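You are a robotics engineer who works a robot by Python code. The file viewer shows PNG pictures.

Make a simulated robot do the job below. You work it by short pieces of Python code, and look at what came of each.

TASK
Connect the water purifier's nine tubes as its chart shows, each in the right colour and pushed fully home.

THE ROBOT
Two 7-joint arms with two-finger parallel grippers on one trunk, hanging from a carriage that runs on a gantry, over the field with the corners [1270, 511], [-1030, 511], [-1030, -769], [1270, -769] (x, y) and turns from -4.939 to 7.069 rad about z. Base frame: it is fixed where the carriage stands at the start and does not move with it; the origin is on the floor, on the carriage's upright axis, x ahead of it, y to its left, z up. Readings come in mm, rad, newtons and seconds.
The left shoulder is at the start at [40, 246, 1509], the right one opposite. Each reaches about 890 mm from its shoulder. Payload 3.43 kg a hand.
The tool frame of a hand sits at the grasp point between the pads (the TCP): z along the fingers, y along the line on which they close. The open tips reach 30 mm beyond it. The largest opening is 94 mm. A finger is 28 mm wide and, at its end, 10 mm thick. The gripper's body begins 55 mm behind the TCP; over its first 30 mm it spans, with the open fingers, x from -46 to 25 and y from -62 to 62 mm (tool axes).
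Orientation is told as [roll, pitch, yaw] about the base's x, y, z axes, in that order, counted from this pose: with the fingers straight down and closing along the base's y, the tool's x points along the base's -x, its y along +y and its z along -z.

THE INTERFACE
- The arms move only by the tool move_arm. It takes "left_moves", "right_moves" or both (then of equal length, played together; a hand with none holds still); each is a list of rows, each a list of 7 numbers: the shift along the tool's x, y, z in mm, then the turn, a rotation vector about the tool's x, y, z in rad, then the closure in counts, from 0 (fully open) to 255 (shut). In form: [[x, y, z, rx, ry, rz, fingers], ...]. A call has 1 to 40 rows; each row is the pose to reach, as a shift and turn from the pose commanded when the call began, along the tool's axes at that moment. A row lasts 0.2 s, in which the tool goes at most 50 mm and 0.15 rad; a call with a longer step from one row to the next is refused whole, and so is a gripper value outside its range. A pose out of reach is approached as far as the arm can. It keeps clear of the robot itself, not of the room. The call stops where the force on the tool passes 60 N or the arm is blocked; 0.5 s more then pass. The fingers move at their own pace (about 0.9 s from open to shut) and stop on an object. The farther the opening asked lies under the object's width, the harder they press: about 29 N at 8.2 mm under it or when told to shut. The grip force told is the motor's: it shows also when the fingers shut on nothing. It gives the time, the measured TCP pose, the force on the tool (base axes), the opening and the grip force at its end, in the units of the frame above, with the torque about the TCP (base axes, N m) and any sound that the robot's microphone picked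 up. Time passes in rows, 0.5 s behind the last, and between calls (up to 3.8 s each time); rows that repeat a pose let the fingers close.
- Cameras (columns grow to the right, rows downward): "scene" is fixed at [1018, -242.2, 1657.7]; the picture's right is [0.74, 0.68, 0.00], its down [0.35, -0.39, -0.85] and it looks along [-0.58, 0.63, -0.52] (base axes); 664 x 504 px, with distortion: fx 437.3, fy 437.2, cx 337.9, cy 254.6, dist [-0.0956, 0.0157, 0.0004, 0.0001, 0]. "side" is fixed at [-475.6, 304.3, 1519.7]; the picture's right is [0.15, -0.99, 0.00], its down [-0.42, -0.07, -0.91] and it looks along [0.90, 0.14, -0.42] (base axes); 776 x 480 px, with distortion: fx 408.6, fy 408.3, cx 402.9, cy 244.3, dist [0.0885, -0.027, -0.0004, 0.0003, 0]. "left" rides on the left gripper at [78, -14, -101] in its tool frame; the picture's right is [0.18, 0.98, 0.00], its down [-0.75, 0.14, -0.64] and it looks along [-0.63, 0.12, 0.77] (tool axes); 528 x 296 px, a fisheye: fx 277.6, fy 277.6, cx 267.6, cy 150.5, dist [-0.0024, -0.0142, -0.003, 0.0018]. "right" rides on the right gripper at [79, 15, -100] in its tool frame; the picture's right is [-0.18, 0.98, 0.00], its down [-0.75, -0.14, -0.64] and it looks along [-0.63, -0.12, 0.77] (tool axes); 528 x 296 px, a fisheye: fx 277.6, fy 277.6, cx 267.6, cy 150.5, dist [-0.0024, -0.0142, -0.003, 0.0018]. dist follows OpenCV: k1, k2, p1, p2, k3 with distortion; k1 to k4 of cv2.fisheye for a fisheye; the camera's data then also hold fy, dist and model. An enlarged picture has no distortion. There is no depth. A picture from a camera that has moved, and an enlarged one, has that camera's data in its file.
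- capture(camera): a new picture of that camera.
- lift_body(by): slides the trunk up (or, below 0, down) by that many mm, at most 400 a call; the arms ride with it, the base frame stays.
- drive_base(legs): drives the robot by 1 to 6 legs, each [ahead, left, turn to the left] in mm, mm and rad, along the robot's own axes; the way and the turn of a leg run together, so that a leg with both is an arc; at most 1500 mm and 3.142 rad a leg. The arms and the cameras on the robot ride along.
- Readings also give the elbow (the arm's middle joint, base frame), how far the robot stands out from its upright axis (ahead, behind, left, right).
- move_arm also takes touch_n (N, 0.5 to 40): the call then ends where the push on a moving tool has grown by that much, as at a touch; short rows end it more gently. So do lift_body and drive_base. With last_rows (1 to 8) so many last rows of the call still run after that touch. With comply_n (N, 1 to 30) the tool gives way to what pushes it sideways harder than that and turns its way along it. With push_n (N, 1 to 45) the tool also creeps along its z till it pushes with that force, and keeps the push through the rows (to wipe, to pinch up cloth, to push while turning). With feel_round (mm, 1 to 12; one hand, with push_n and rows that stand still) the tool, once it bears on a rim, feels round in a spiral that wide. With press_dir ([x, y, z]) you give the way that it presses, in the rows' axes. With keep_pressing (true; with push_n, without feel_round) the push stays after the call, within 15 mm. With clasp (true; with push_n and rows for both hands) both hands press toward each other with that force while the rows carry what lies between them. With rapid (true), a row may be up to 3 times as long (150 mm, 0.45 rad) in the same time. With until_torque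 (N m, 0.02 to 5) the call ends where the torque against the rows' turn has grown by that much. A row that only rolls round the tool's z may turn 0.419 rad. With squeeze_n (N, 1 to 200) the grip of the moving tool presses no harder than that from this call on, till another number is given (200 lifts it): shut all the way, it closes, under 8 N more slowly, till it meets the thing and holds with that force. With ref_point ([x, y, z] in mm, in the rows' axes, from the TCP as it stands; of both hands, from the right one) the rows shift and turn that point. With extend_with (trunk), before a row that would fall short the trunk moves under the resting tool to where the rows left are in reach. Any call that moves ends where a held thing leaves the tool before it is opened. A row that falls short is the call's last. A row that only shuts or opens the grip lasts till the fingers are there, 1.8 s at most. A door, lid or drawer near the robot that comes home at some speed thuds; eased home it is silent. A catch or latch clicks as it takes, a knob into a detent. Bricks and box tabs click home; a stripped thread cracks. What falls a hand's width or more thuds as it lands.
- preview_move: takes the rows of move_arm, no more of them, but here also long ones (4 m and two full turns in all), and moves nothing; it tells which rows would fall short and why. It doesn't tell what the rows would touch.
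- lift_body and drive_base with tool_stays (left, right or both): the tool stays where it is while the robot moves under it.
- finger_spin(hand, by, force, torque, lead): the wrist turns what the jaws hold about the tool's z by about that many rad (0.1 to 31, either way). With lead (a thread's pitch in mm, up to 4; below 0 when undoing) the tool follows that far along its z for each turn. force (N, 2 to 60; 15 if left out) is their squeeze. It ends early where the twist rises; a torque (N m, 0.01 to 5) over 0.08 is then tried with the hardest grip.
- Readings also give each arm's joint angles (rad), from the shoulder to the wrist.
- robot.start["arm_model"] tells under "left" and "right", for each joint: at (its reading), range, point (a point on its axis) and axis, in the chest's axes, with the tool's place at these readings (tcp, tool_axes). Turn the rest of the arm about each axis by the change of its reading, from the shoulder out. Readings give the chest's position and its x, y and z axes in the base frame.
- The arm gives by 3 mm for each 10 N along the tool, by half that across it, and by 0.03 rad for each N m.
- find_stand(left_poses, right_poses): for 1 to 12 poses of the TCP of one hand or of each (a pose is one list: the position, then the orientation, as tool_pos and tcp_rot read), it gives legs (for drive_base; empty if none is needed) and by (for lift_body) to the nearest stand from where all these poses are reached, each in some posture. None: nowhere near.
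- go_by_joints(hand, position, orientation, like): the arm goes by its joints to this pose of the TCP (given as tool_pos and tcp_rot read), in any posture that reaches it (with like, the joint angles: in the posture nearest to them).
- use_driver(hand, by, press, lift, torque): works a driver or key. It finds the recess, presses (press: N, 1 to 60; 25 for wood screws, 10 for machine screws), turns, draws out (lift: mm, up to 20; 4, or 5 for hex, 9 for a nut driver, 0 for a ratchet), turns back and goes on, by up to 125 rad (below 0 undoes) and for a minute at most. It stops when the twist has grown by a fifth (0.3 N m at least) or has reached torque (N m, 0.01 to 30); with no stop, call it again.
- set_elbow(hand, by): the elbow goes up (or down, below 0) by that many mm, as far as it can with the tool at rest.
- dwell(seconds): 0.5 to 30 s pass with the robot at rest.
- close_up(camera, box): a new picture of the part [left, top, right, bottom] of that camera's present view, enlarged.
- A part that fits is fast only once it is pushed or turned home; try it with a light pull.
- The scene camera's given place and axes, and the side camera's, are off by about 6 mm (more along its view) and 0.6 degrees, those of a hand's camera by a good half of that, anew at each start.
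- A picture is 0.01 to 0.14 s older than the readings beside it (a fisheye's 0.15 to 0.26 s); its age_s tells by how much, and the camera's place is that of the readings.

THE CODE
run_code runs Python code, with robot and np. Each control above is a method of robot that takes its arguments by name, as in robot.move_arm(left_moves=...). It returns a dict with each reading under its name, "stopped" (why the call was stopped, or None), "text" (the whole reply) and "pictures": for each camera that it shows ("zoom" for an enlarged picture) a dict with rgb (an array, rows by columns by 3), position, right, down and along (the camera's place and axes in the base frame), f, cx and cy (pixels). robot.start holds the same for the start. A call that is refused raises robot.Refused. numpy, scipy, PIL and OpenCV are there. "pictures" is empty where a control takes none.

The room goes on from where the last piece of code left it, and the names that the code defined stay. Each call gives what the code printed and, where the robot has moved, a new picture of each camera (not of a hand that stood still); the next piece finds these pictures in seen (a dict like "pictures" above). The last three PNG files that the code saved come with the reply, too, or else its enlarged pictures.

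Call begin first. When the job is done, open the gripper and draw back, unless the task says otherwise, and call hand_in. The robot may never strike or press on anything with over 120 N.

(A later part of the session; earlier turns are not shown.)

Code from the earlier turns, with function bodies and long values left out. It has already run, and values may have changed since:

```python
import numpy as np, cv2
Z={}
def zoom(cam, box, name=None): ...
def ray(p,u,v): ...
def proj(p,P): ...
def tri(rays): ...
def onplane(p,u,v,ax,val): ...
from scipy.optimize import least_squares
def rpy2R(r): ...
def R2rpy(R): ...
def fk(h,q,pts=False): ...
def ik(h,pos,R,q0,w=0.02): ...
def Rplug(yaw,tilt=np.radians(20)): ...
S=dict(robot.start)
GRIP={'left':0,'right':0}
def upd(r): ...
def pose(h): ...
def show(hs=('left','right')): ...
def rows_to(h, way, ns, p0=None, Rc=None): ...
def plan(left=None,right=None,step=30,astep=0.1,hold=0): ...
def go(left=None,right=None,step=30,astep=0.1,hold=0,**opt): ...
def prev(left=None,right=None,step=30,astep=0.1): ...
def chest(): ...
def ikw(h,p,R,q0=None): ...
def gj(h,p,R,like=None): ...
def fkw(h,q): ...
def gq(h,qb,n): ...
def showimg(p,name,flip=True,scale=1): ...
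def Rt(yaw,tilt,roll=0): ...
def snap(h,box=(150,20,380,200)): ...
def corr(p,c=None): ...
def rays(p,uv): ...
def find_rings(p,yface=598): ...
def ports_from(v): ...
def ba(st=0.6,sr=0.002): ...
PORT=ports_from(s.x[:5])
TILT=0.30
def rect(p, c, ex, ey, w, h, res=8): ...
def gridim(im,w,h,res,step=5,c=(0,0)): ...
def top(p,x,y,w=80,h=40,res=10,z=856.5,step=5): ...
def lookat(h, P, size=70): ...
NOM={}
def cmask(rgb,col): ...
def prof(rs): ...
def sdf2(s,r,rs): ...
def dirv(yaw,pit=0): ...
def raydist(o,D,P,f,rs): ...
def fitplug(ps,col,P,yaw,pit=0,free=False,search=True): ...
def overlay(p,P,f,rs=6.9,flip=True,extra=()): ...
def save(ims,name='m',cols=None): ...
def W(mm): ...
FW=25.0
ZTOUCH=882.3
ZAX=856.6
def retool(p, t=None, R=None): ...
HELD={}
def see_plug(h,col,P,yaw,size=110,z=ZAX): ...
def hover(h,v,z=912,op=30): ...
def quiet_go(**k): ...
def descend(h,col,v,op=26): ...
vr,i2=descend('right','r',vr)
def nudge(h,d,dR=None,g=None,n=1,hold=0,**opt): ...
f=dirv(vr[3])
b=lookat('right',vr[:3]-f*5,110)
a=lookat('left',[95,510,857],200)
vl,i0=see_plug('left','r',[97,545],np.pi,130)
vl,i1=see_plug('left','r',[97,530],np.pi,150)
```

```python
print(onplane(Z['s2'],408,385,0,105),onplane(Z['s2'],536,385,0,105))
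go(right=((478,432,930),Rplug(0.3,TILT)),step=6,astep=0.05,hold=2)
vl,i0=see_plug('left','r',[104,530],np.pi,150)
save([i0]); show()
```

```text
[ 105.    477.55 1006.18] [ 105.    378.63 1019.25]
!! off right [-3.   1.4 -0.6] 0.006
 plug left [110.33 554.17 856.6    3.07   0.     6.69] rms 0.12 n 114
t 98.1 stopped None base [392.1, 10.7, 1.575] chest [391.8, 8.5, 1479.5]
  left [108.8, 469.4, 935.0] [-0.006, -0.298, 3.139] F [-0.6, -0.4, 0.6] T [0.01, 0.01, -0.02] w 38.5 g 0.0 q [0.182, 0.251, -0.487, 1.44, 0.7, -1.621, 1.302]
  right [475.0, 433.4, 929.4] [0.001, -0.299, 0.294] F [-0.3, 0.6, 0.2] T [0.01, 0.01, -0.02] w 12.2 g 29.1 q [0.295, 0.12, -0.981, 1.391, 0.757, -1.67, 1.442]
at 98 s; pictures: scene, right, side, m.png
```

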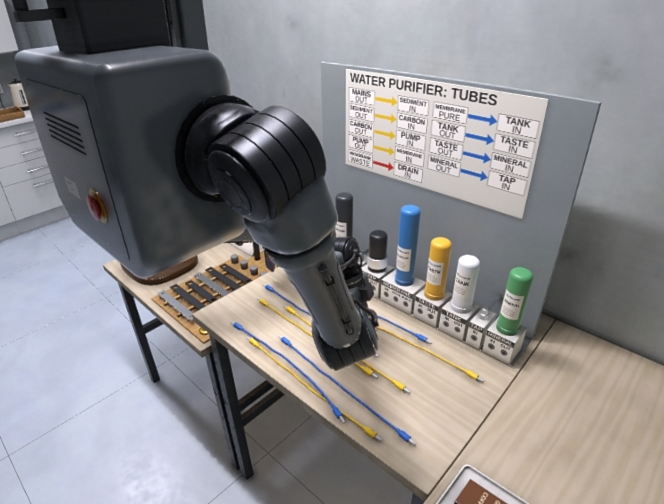

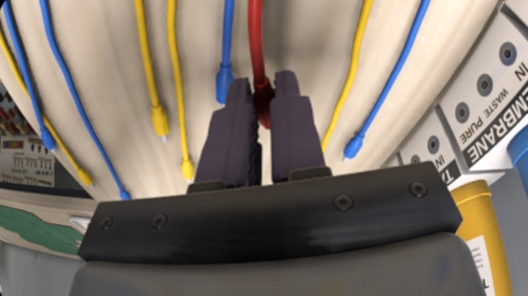

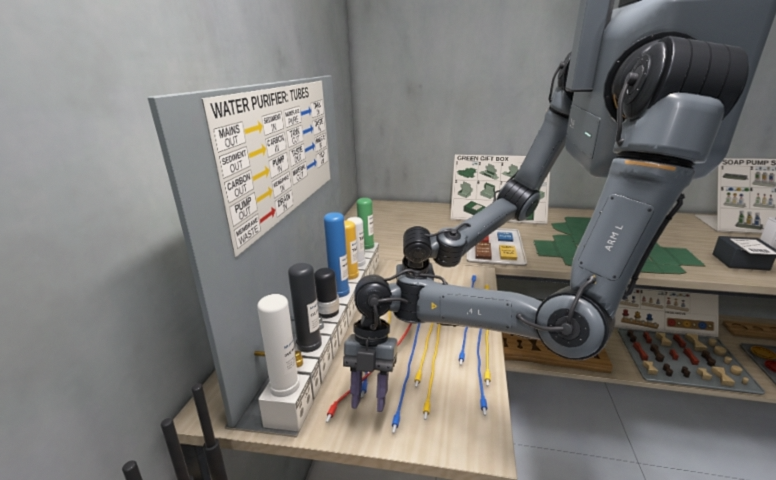

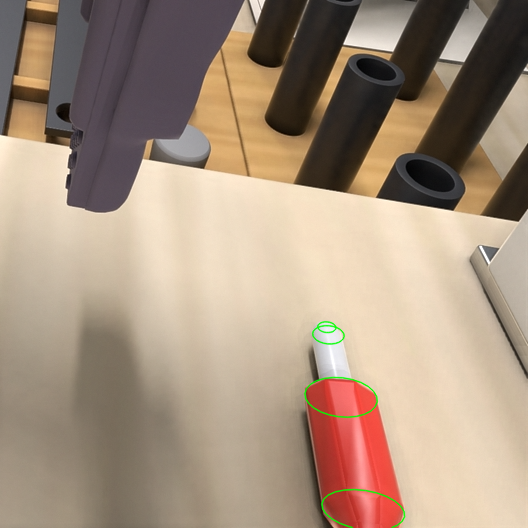

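```python
go(right=((478,500,920),Rplug(0.2,TILT)),step=6,astep=0.05,hold=2)
vl,i0=see_plug('left','r',[104,535],np.pi,170)
s_=zoom('side',[300,300,460,460])
save([i0,s_['rgb']]); show()
```

```text
plug left [ 90.89 551.75 856.6    3.03   0.     6.65] rms 0.20 n 110
t 101.3 stopped None base [392.1, 10.6, 1.575] chest [391.9, 8.3, 1479.5]
  left [108.8, 469.2, 934.9] [-0.006, -0.298, 3.139] F [0.0, 0.6, 0.6] T [-0.02, 0.0, 0.02] w 38.5 g 0.2 q [0.182, 0.251, -0.487, 1.44, 0.7, -1.621, 1.302]
  right [479.9, 498.9, 920.0] [0.007, -0.298, 0.203] F [-0.4, 0.7, -0.1] T [-0.01, 0.01, -0.01] w 12.1 g 29.6 q [0.387, -0.038, -0.784, 1.098, 0.681, -1.55, 1.424]
at 102 s; pictures: scene, right, side, m.png
```

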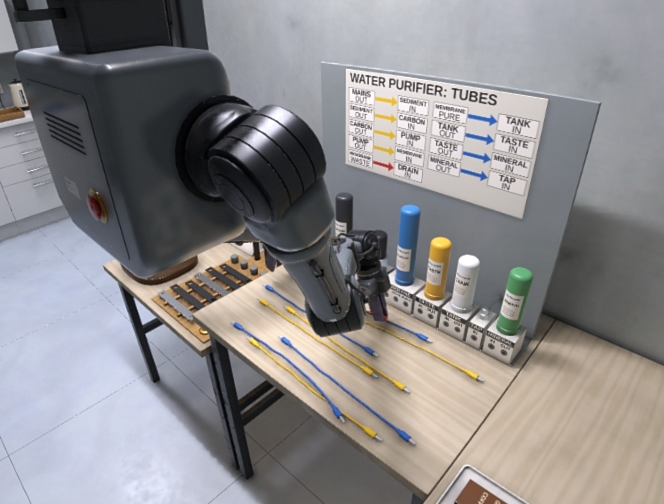

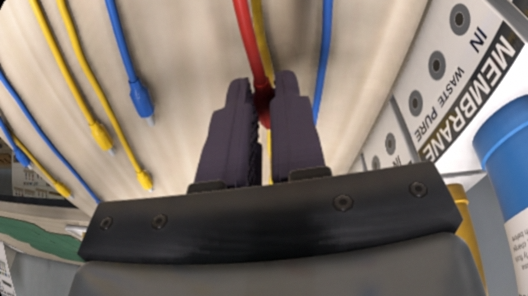

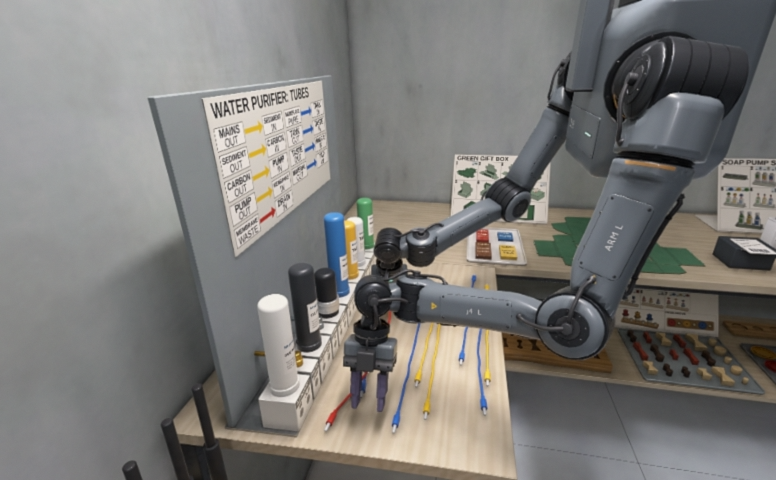

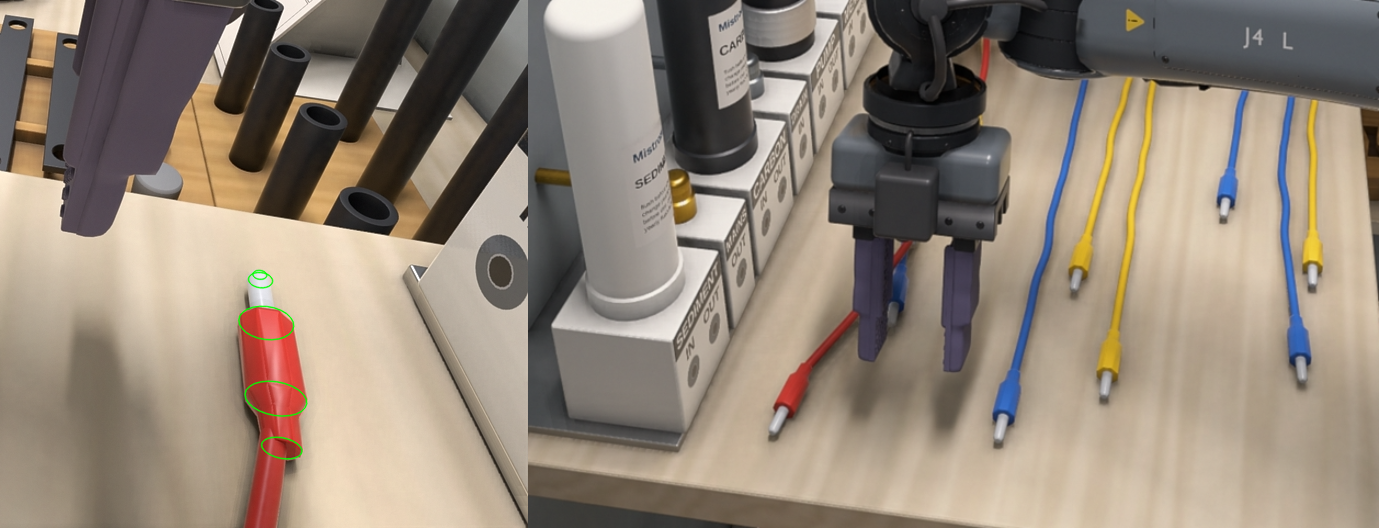

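```python
t,R,g=hover('left',vl,op=28)
go(left=((t[0],520,915),R,g))
go(left=(t,R,g),step=4,touch_n=4)
vl,i1=see_plug('left','r',vl,vl[3])
s_=zoom('side',[250,270,430,450])
save([i1,s_['rgb']]); show()
```

```text
plug left [ 90.55 548.45 856.6    3.04   0.     6.66] rms 0.22 n 191
t 104.6 stopped None base [392.1, 10.7, 1.575] chest [391.8, 8.4, 1479.5]
  left [114.5, 548.2, 912.2] [-0.002, -0.296, 3.027] F [0.7, 0.4, 1.1] T [0.0, 0.0, -0.02] w 27.6 g 0.1 q [0.38, 0.096, -0.363, 1.059, 0.534, -1.422, 1.227]
  right [479.8, 499.0, 920.0] [0.007, -0.298, 0.203] F [-0.5, 0.5, 0.4] T [0.02, -0.01, 0.0] w 12.1 g 28.7 q [0.387, -0.038, -0.784, 1.1, 0.681, -1.55, 1.424]
at 105 s; pictures: scene, left, side, m.png
```

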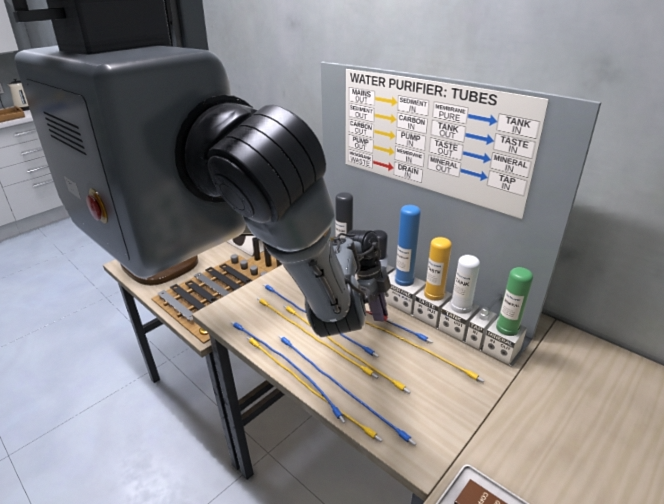

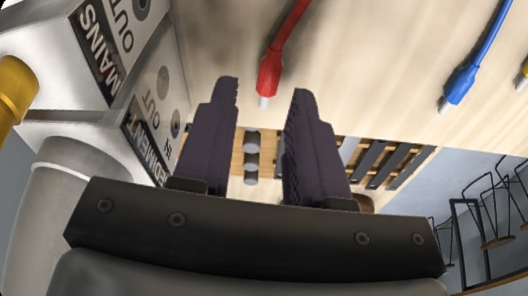

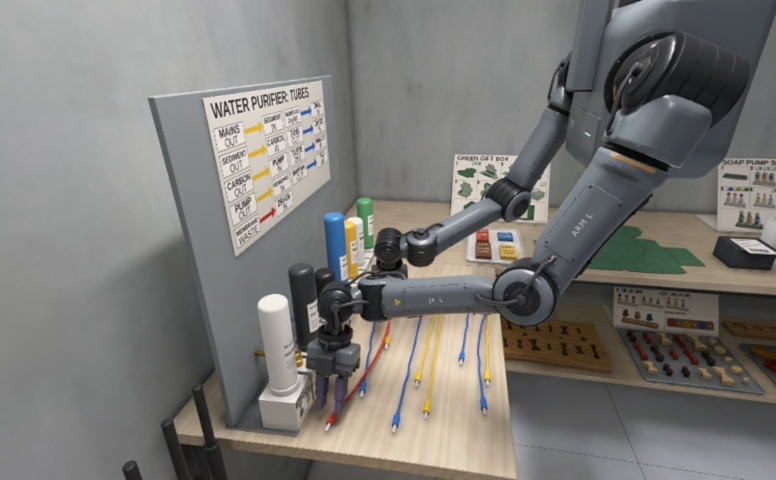

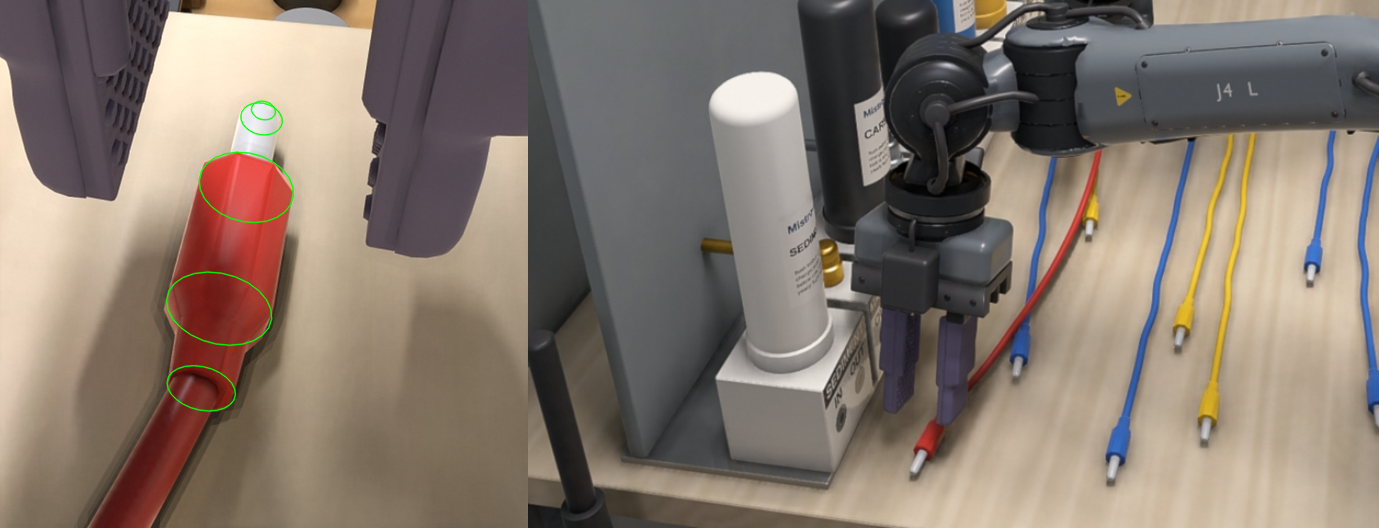

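```python
vl,i2=descend('left','r',vl)
def close_on(h,v):
    f=dirv(v[3]); l=np.array([-f[1],f[0],0]); H=HELD[h]
    d=f*(H['fwd']-FW)+l*H['lat']+[0,0,0.3]
    if np.linalg.norm(d)>6: raise RuntimeError('large correction %s'%d)
    nudge(h,d); H['fwd']=FW; H['dz']-=0.3; H['lat']=0
    nudge(h,[0,0,0],g=255,hold=4); print(' grip',h,S[h+'_width'],S[h+'_grip_force'],S[h+'_ft_force'])
close_on('left',vl)
p,R=pose('left')
go(left=[(p+[0,-3,25],R),((140,490,930),Rplug(3.0,TILT))],step=8,hold=1)
i3=lookat('left',pose('left')[0]+dirv(3.0)*20+[0,0,-26],110)['rgb'][::-1,::-1]
save([i2,i3]); show()
```

```text
touch left [116.1 545.4 882.9] F [0.3, -0.4, 0.9] stop True
 plug left [ 91.89 547.72 857.2    3.04   0.     6.64] rms 0.20 n 201
 rel fwd 24.3 lat 0.2 dyaw 0.001
 grip left 12.5 29.4 [-0.4, 0.0, 0.5]
t 113.5 stopped None base [392.1, 10.7, 1.575] chest [391.8, 8.5, 1479.5]
  left [140.5, 489.0, 928.3] [-0.005, -0.302, 3.004] F [-0.4, -0.9, 0.2] T [0.0, 0.02, -0.01] w 12.5 g 29.3 q [0.232, 0.199, -0.532, 1.368, 0.677, -1.573, 1.232]
  right [479.7, 499.1, 920.1] [0.007, -0.298, 0.203] F [0.2, -0.3, -0.7] T [0.0, -0.02, 0.04] w 12.0 g 28.4 q [0.387, -0.038, -0.784, 1.1, 0.681, -1.55, 1.424]
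at 114 s; pictures: scene, left, side, m.png
```

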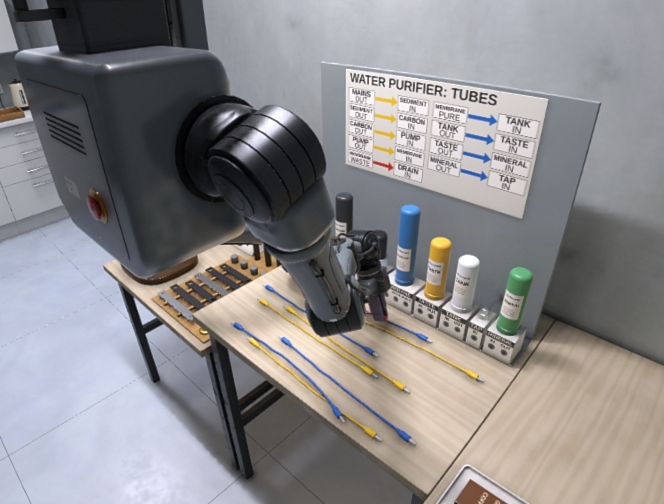

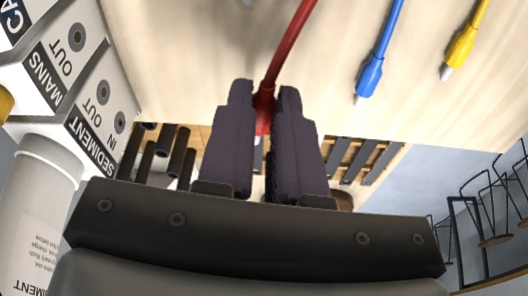

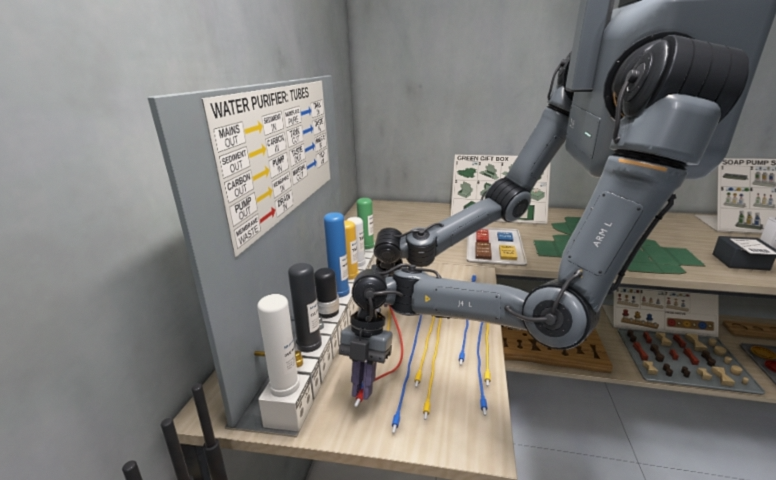

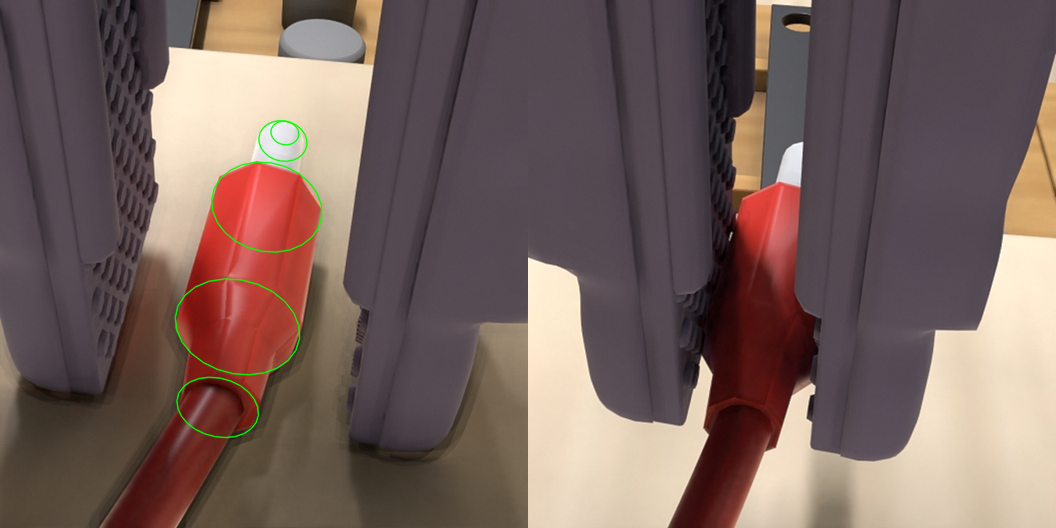

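```python
L=[((175,495,950),Rplug(2.4,TILT)),((250,500,950),Rplug(np.pi/2,TILT)),((299,520,935),Rplug(np.pi/2,TILT))]
Rr=[((490,495,950),Rplug(0.75,TILT)),((500,500,950),Rplug(np.pi/2,TILT)),((500,500,945),Rplug(np.pi/2,TILT))]
prev(left=L,right=Rr,step=15,astep=0.08)
go(left=L,right=Rr,step=15,astep=0.08,hold=2); show()
r=upd(robot.drive_base(legs=[[70,0,0]],tool_stays='both')); show()
```

```text
every row is in reach
t 118.7 stopped None base [392.1, 10.7, 1.575] chest [391.7, 8.4, 1479.5]
  left [299.0, 519.9, 936.0] [0.002, -0.297, 1.575] F [0.4, -0.2, -0.9] T [-0.01, 0.02, 0.0] w 12.5 g 29.0 q [0.192, 0.049, -0.482, 1.412, 0.023, -1.299, 0.463]
  right [499.8, 499.9, 944.5] [0.0, -0.297, 1.565] F [0.2, -0.7, -1.0] T [0.03, 0.01, -0.02] w 12.1 g 29.0 q [0.126, 0.099, -0.466, 1.532, -0.035, -1.337, 0.517]
t 120.9 stopped None base [392.0, 76.4, 1.573] chest [392.9, 78.2, 1479.0]
  left [301.1, 521.3, 934.4] [0.001, -0.297, 1.571] F [-0.5, 0.5, -0.3] T [-0.01, 0.0, 0.0] w 12.5 g 29.6 q [0.037, 0.148, -0.578, 1.632, 0.093, -1.335, 0.506]
  right [498.6, 499.3, 945.1] [-0.001, -0.298, 1.565] F [0.4, 0.5, -0.1] T [0.0, 0.02, -0.03] w 12.1 g 29.2 q [-0.023, 0.204, -0.559, 1.738, 0.031, -1.361, 0.569]
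at 121 s; pictures: scene, right, left, side
```

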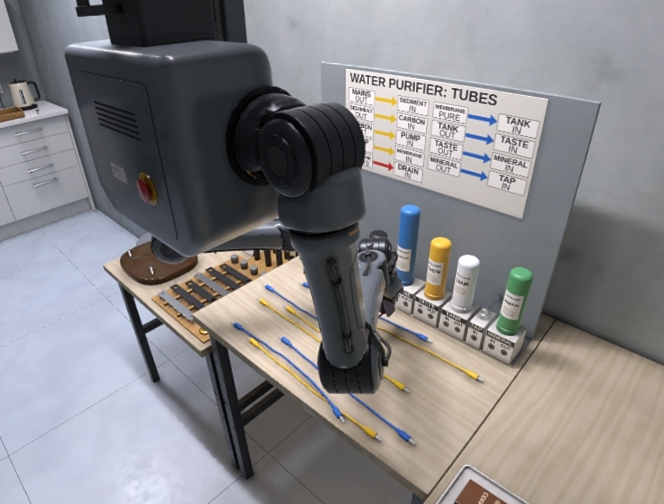

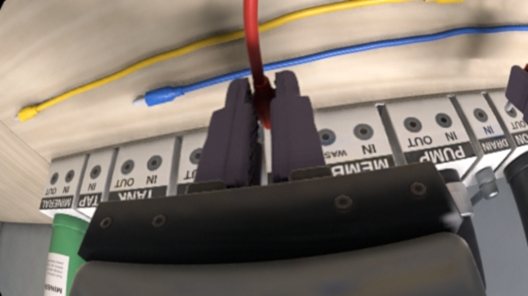

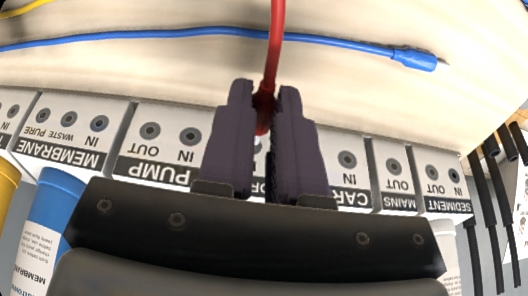

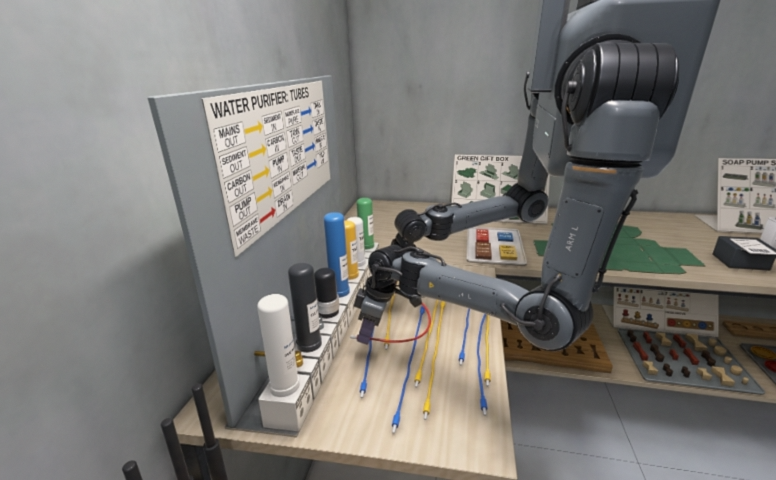

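```python
RI=Rplug(np.pi/2,TILT)
def plug_world(h,t=None,R=None):
    if t is None: t,R=pose(h)
    H=HELD[h]; M=R@RI.T
    P=t+M@np.array([-H['lat'],H['fwd'],H['dz']]); f=M@dirv(np.pi/2,H.get('pit',0)); return P,f
def tcp_for(h,name,gap):
    H=HELD[h]; pit=H.get('pit',0); R=Rplug(np.pi/2,TILT-pit); M=R@RI.T
    return PORT[name]-[0,gap+17,0]-M@np.array([-H['lat'],H['fwd'],H['dz']]),R
def localize(p,yf=None):
    # shift the picture's camera so that the rings it sees fall on the mapped ports
    o=find_rings(p,yface=602.5)
    if not o: print('  no rings'); return p,None
    q=corr(p)
    def f(d):
        qq=dict(q); qq['position']=q['position']+d
        r=[(proj(qq,PORT[a[0]])[0]-a[1])/0.4 for a in o]
        return np.r_[np.concatenate(r),d/1.0]
    d=least_squares(f,np.zeros(3)).x
    p=dict(p); p['position']=p['position']+d
    print('  loc',p['hand'],[a[0] for a in o],d,'res',np.abs(f(d)[:-3]).max()*0.4); return p,d
print(HELD)
t,R=tcp_for('left','DRAIN',6)
go(left=[(t-[0,15,0],R),(t,R)],right=[((505,520,930),Rplug(np.pi/2+0.25,TILT)),((505,530,925),Rplug(np.pi/2+0.45,TILT))],step=8,astep=0.08,hold=3); show()
a=retool(snap('left',[150,40,380,200])); a,d=localize(a)
P,f=plug_world('left'); 
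if d is not None: P=P+d
print('plug front-port',P-PORT['DRAIN'])
b=retool(lookat('right',PORT['DRAIN']+[10,-5,0],70)); b,d2=localize(b)
a2=retool(lookat('left',PORT['DRAIN']-[0,15,0],70)); a2['position']=a2['position']+d
save([overlay(a,P,f,extra=[PORT['DRAIN']]),overlay(a2,P,f,extra=[PORT['DRAIN']]),overlay(b,P,f,extra=[PORT['DRAIN']])])
```

```text
{'right': {'fwd': 25.667762965718786, 'dz': -26.199999999999932, 'lat': 0.5024226901222583}, 'left': {'fwd': 25.0, 'dz': -25.999999999999932, 'lat': 0}}
t 122.9 stopped None base [392.0, 76.5, 1.573] chest [392.9, 78.4, 1479.0]
  left [300.0, 554.7, 910.9] [0.001, -0.297, 1.571] F [0.4, 0.7, 0.2] T [0.0, 0.03, 0.0] w 12.5 g 29.4 q [0.112, 0.091, -0.531, 1.459, 0.058, -1.255, 0.485]
  right [506.8, 530.5, 924.6] [0.001, -0.304, 2.021] F [0.1, 1.1, -0.8] T [0.01, 0.01, -0.03] w 12.1 g 29.1 q [-0.009, 0.084, -0.286, 1.599, -0.389, -1.243, 0.239]
  loc left ['CARB_IN', 'PUMP_IN'] [-0.69 -0.05  1.29] res 0.2026974077210184
plug front-port [ -0.15 -22.93   1.44]
  no rings
at 123 s; pictures: scene, right, left, side, m.png
```

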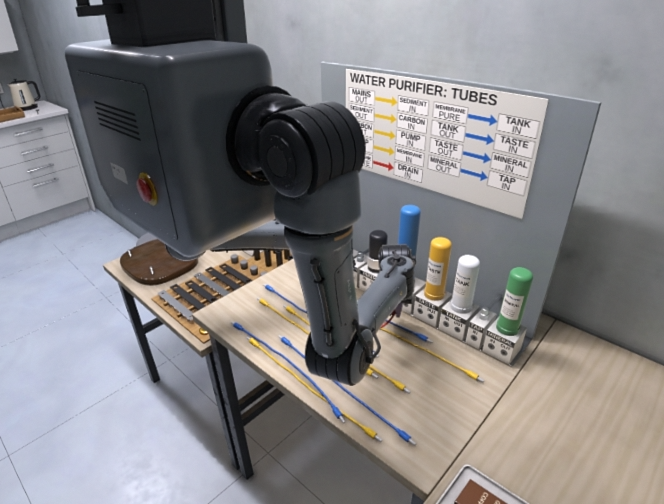

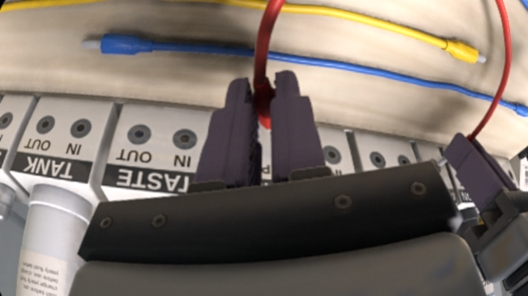

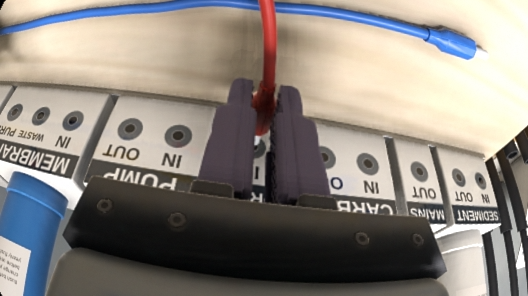

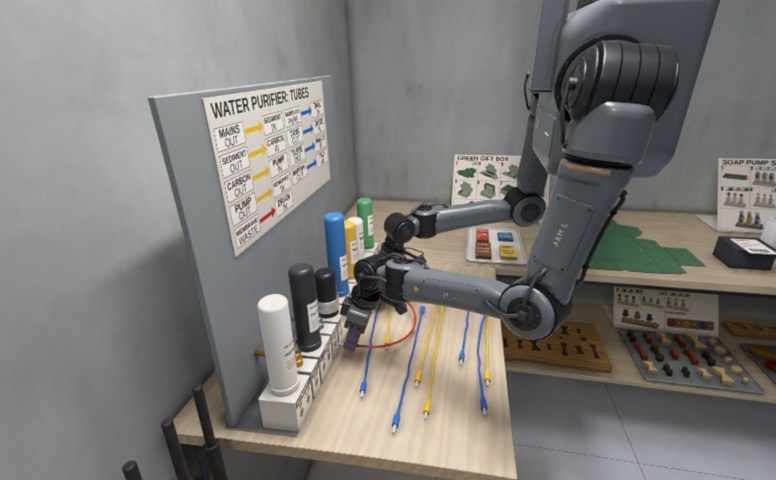

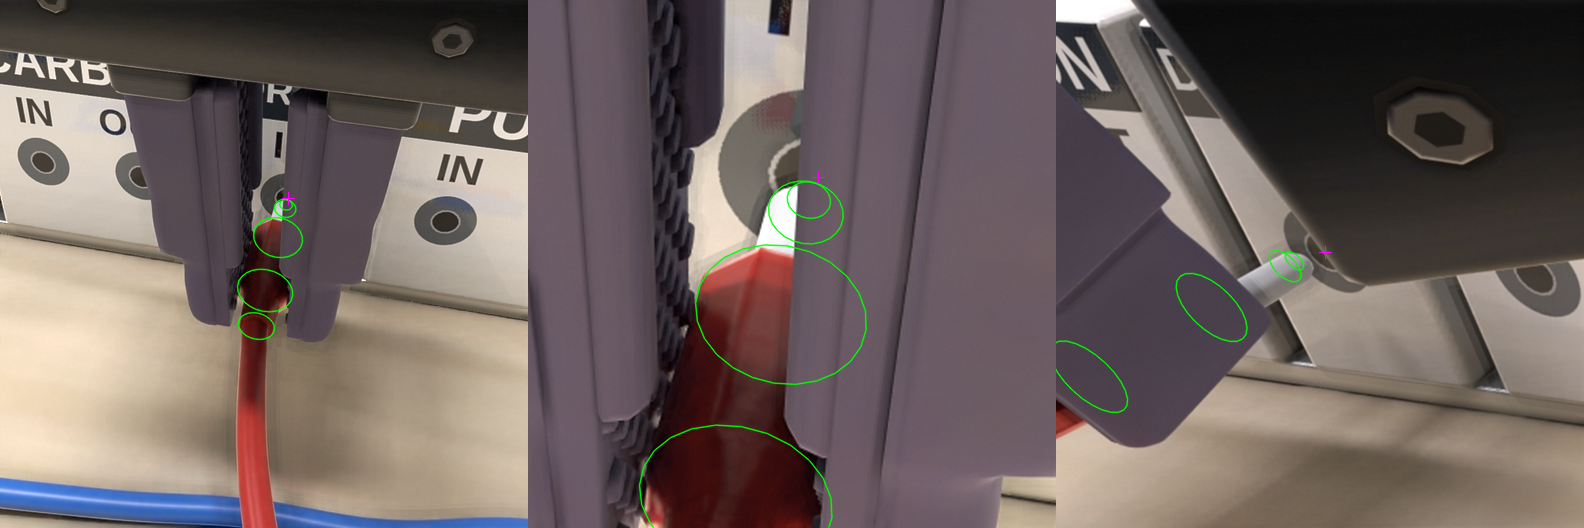

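```python
nudge('left',[0,0,-0.8])
r=nudge('left',[0,23,0],n=23,touch_n=6); print(r['text'])
P,f=plug_world('left'); print(P-PORT['DRAIN'])
b=retool(lookat('right',PORT['DRAIN']+[10,-5,0],70))
a2=retool(lookat('left',PORT['DRAIN']-[0,15,0],70))
save([overlay(a2,P,f,extra=[PORT['DRAIN']]),overlay(b,P,f,extra=[PORT['DRAIN']])])
```

```text
STOPPED stopped in row 15 (left hand): the force on the tool changed by as much as was asked; the commanded pose now lies on the row's line, as far along as t
time_s: 126.8
left_tool_pos: [299.7, 565.5, 912.1]
left_tcp_rot: [-0.002, -0.297, 1.57]
left_ft_force: [1.8, -0.9, 0.1]
left_wrist_torque: [-0.03, -0.04, -0.04]
left_width: 12.4
left_grip_force: 29.2
left_joint angles: [0.136, 0.075, -0.513, 1.422, 0.044, -1.248, 0.476]
left_elbow: [137.9, 193.4, 1149.0]
right_tool_pos: [507.8, 529.8, 926.0]
right_tcp_rot: [0.001, -0.304, 2.021]
right_ft_force: [-0.6, -0.4, -0.2]
right_wrist_torque: [0.02, 0.01, -0.01]
right_width: 12.1
right_grip_force: 29.3
right_joint angles: [-0.007, 0.084, -0.286, 1.599, -0.389, -1.244, 0.239]
right_elbow: [654.5, 146.6, 1142.0]
left joints allow a turn about the tool's z of: [5.934, -1.222]
trunk travel left (down, up): [-633.0, 148.0]
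robot x, y, heading: [392.1, 76.5, 1.571]
stands out: [514.0, 94.0, 328.0, 329.0]
chest position: [393.1, 78.3, 1479.0]
chest axes: [[-0.0009, 1.0, -0.0002], [-1.0, -0.0009, -0.0002], [-0.0002, 0.0002, 1.0]]
stopped in row 15 (left hand): the force on the tool changed by as much as was asked; the commanded pose now lies on the row's line, as far along as the tool got
[  0.37 -12.07   1.35]
at 127 s; pictures: scene, left, side, m.png
```

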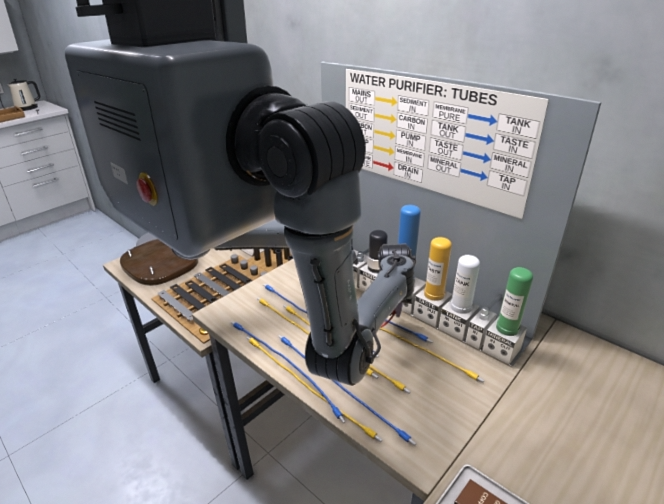

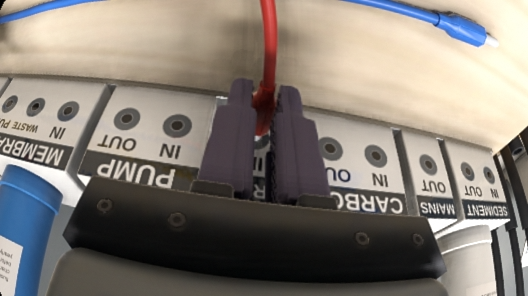

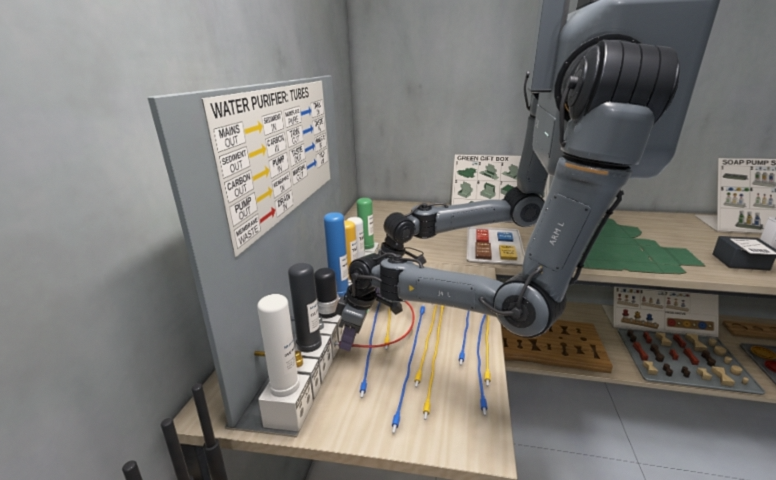

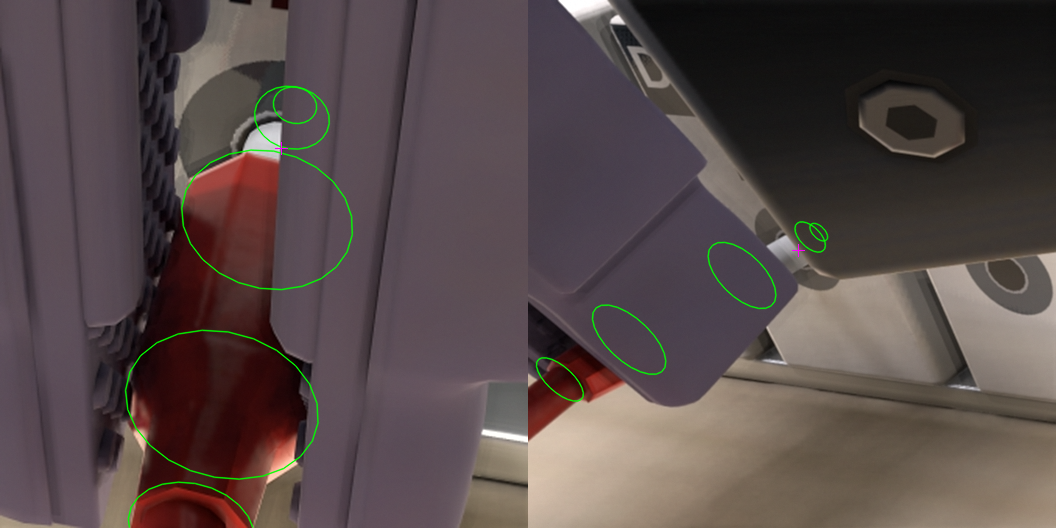

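```python
def sounds(r):
    return [l for l in r['text'].split('\n') if not any(l.startswith(k) for k in ('time_s','left_','right_','trunk','robot x','stands','chest','left joints','right joints'))]
def push(h,N,n=12,**opt):
    p,R=pose(h); d=R.T@np.array([0,1.,0])
    r=upd(robot.move_arm(**{h+'_moves':[[0,0,0,0,0,0,GRIP[h]]]*n},push_n=N,press_dir=[float(v) for v in d],**opt))
    print(' push',N,sounds(r),'F',S[h+'_ft_force'],'T',S[h+'_wrist_torque'],'w',S[h+'_width']); return r
r=push('left',20,10)
P,f=plug_world('left'); print(P-PORT['DRAIN'])
b=retool(lookat('right',PORT['DRAIN']+[10,-5,0],70))
a2=retool(lookat('left',PORT['DRAIN']-[0,15,0],70))
save([overlay(a2,P,f,extra=[PORT['DRAIN']]),overlay(b,P,f,extra=[PORT['DRAIN']])])
```

```text
push 20 ['heard: snap'] F [0.4, -20.1, 11.8] T [-0.23, 0.02, -0.01] w 12.4
[ 0.15 -1.75 -0.09]
at 130 s; pictures: scene, right, left, side, m.png
```

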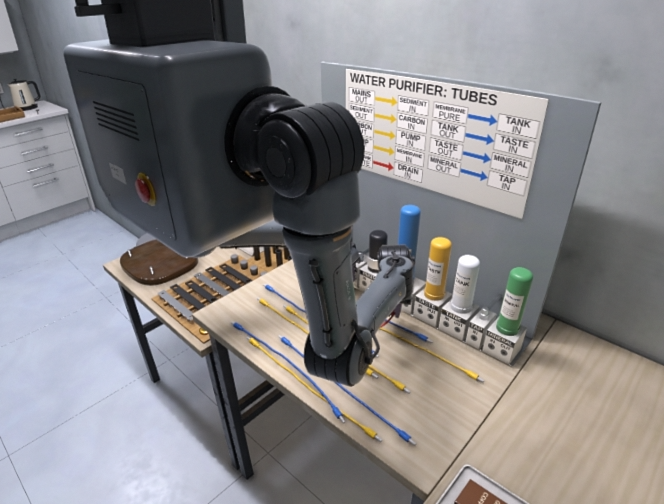

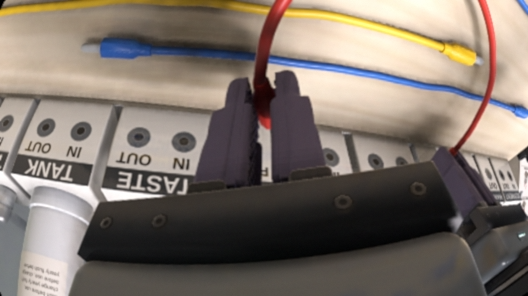

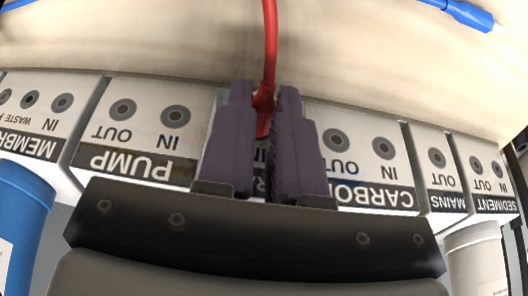

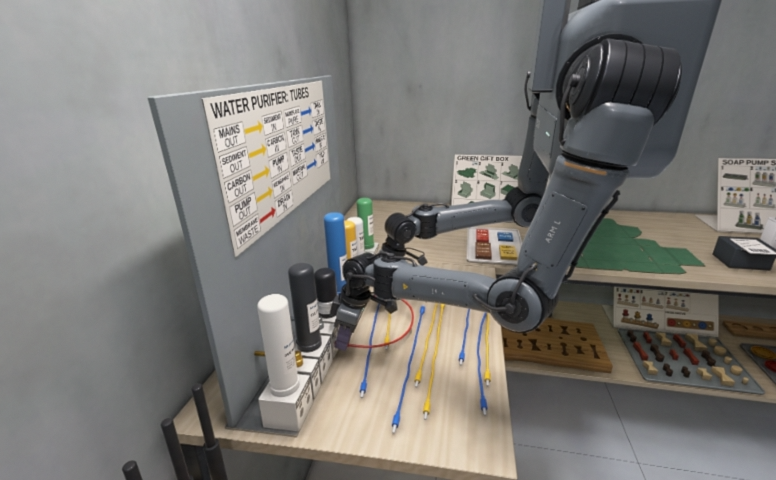

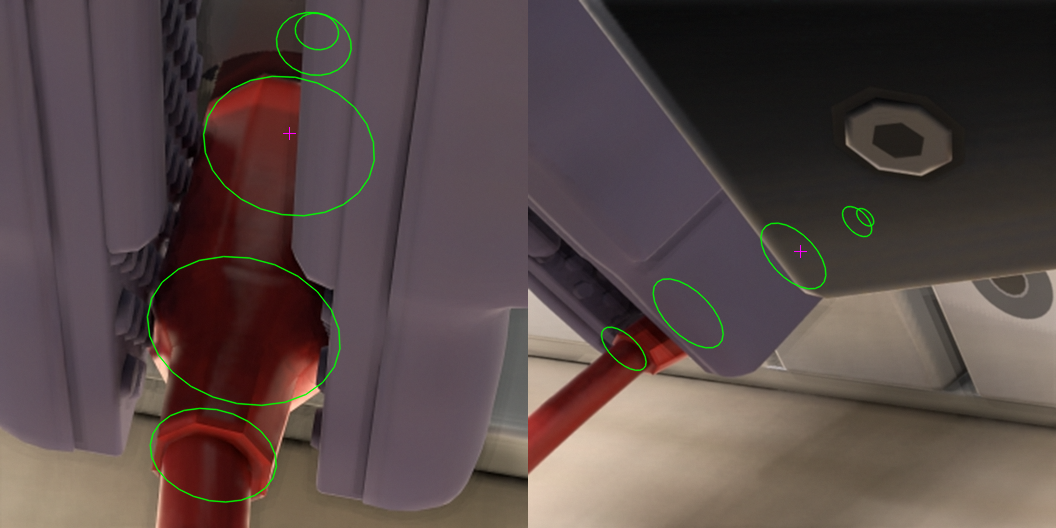

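```python
r=upd(robot.dwell(seconds=0.5)); show(['left'])
r=nudge('left',[0,-1.5,0.5],hold=2); show(['left'])
r=nudge('left',[0,-1.5,0],hold=2); show(['left'])
```

```text
t 134.2 stopped None base [392.0, 76.5, 1.573] chest [392.2, 75.3, 1479.4]
  left [299.6, 576.4, 911.0] [0.004, -0.28, 1.567] F [-0.5, -19.5, 10.3] T [-0.24, 0.01, -0.04] w 12.4 g 28.9 q [0.176, 0.051, -0.49, 1.368, 0.026, -1.253, 0.464]
t 135.0 stopped None base [392.1, 76.5, 1.573] chest [392.3, 75.6, 1479.3]
  left [299.5, 576.4, 911.0] [0.004, -0.28, 1.567] F [0.1, -16.3, 7.3] T [-0.29, -0.02, -0.06] w 12.4 g 28.6 q [0.175, 0.051, -0.489, 1.37, 0.026, -1.253, 0.464]
t 135.8 stopped None base [392.0, 76.5, 1.573] chest [392.5, 76.4, 1479.5]
  left [299.5, 576.4, 911.0] [0.002, -0.282, 1.569] F [1.0, -12.7, 6.1] T [-0.28, 0.01, -0.09] w 12.4 g 29.1 q [0.173, 0.051, -0.49, 1.372, 0.026, -1.251, 0.464]
at 136 s; pictures: scene, side
```

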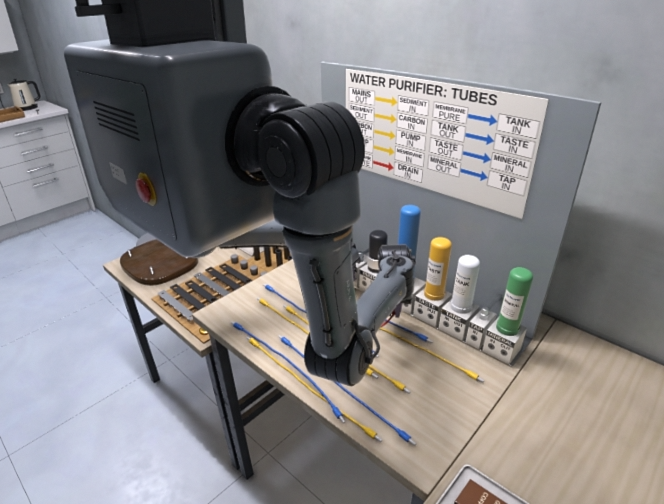

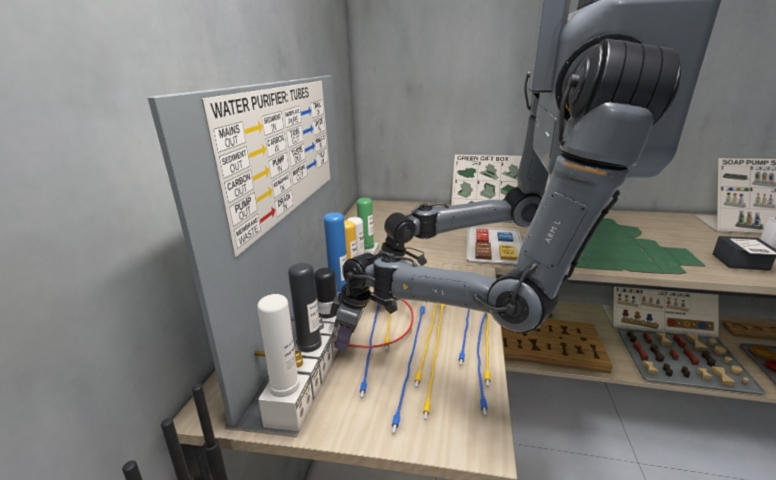

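```python
def relax(h,Fy=0.,it=4,tol=1.5):
    for i in range(it):
        F=np.array(S[h+'_ft_force']); e=F-[0,Fy,0]
        if np.abs(e).max()<tol: break
        d=np.array([e[0]/5,e[1]/2.5,e[2]/9]); d=np.clip(d,-8,8)
        nudge(h,d,n=2,hold=3)
    print(' relax',Fy,pose(h)[0],S[h+'_ft_force'])
relax('left',0); relax('left',4); relax('left',0)
def release(h,up=45):
    nudge(h,[0,0,0],g=W(20),hold=4)
    print(' open',S[h+'_width'],S[h+'_ft_force'])
    p,R=pose(h)
    go(**{h:[(p+[0,-4,12],R),(p+[0,-18,up],R)]},step=8)
release('left')
go(left=((240,520,945),Rplug(np.pi/2-0.6,TILT),W(60)),hold=2)
b=retool(lookat('right',PORT['DRAIN']+[0,-10,0],60))
a2=retool(lookat('left',PORT['DRAIN']-[0,10,0],80))
P=PORT['DRAIN']; f=np.array([0,1.,0])
save([a2['rgb'][::-1,::-1],b['rgb'][::-1,::-1],zoom('side',[310,310,380,380])['rgb']])
```

```text
relax 0 [299.6 575.9 910.6] [1.4, 2.4, -1.5]
 relax 4 [299.7 575.8 910.6] [0.7, 3.3, -2.3]
 relax 0 [300.  576.2 911.7] [1.2, 1.1, -0.1]
 open 20.4 [-0.2, -0.2, -0.2]
at 161 s; pictures: scene, left, side, m.png
```

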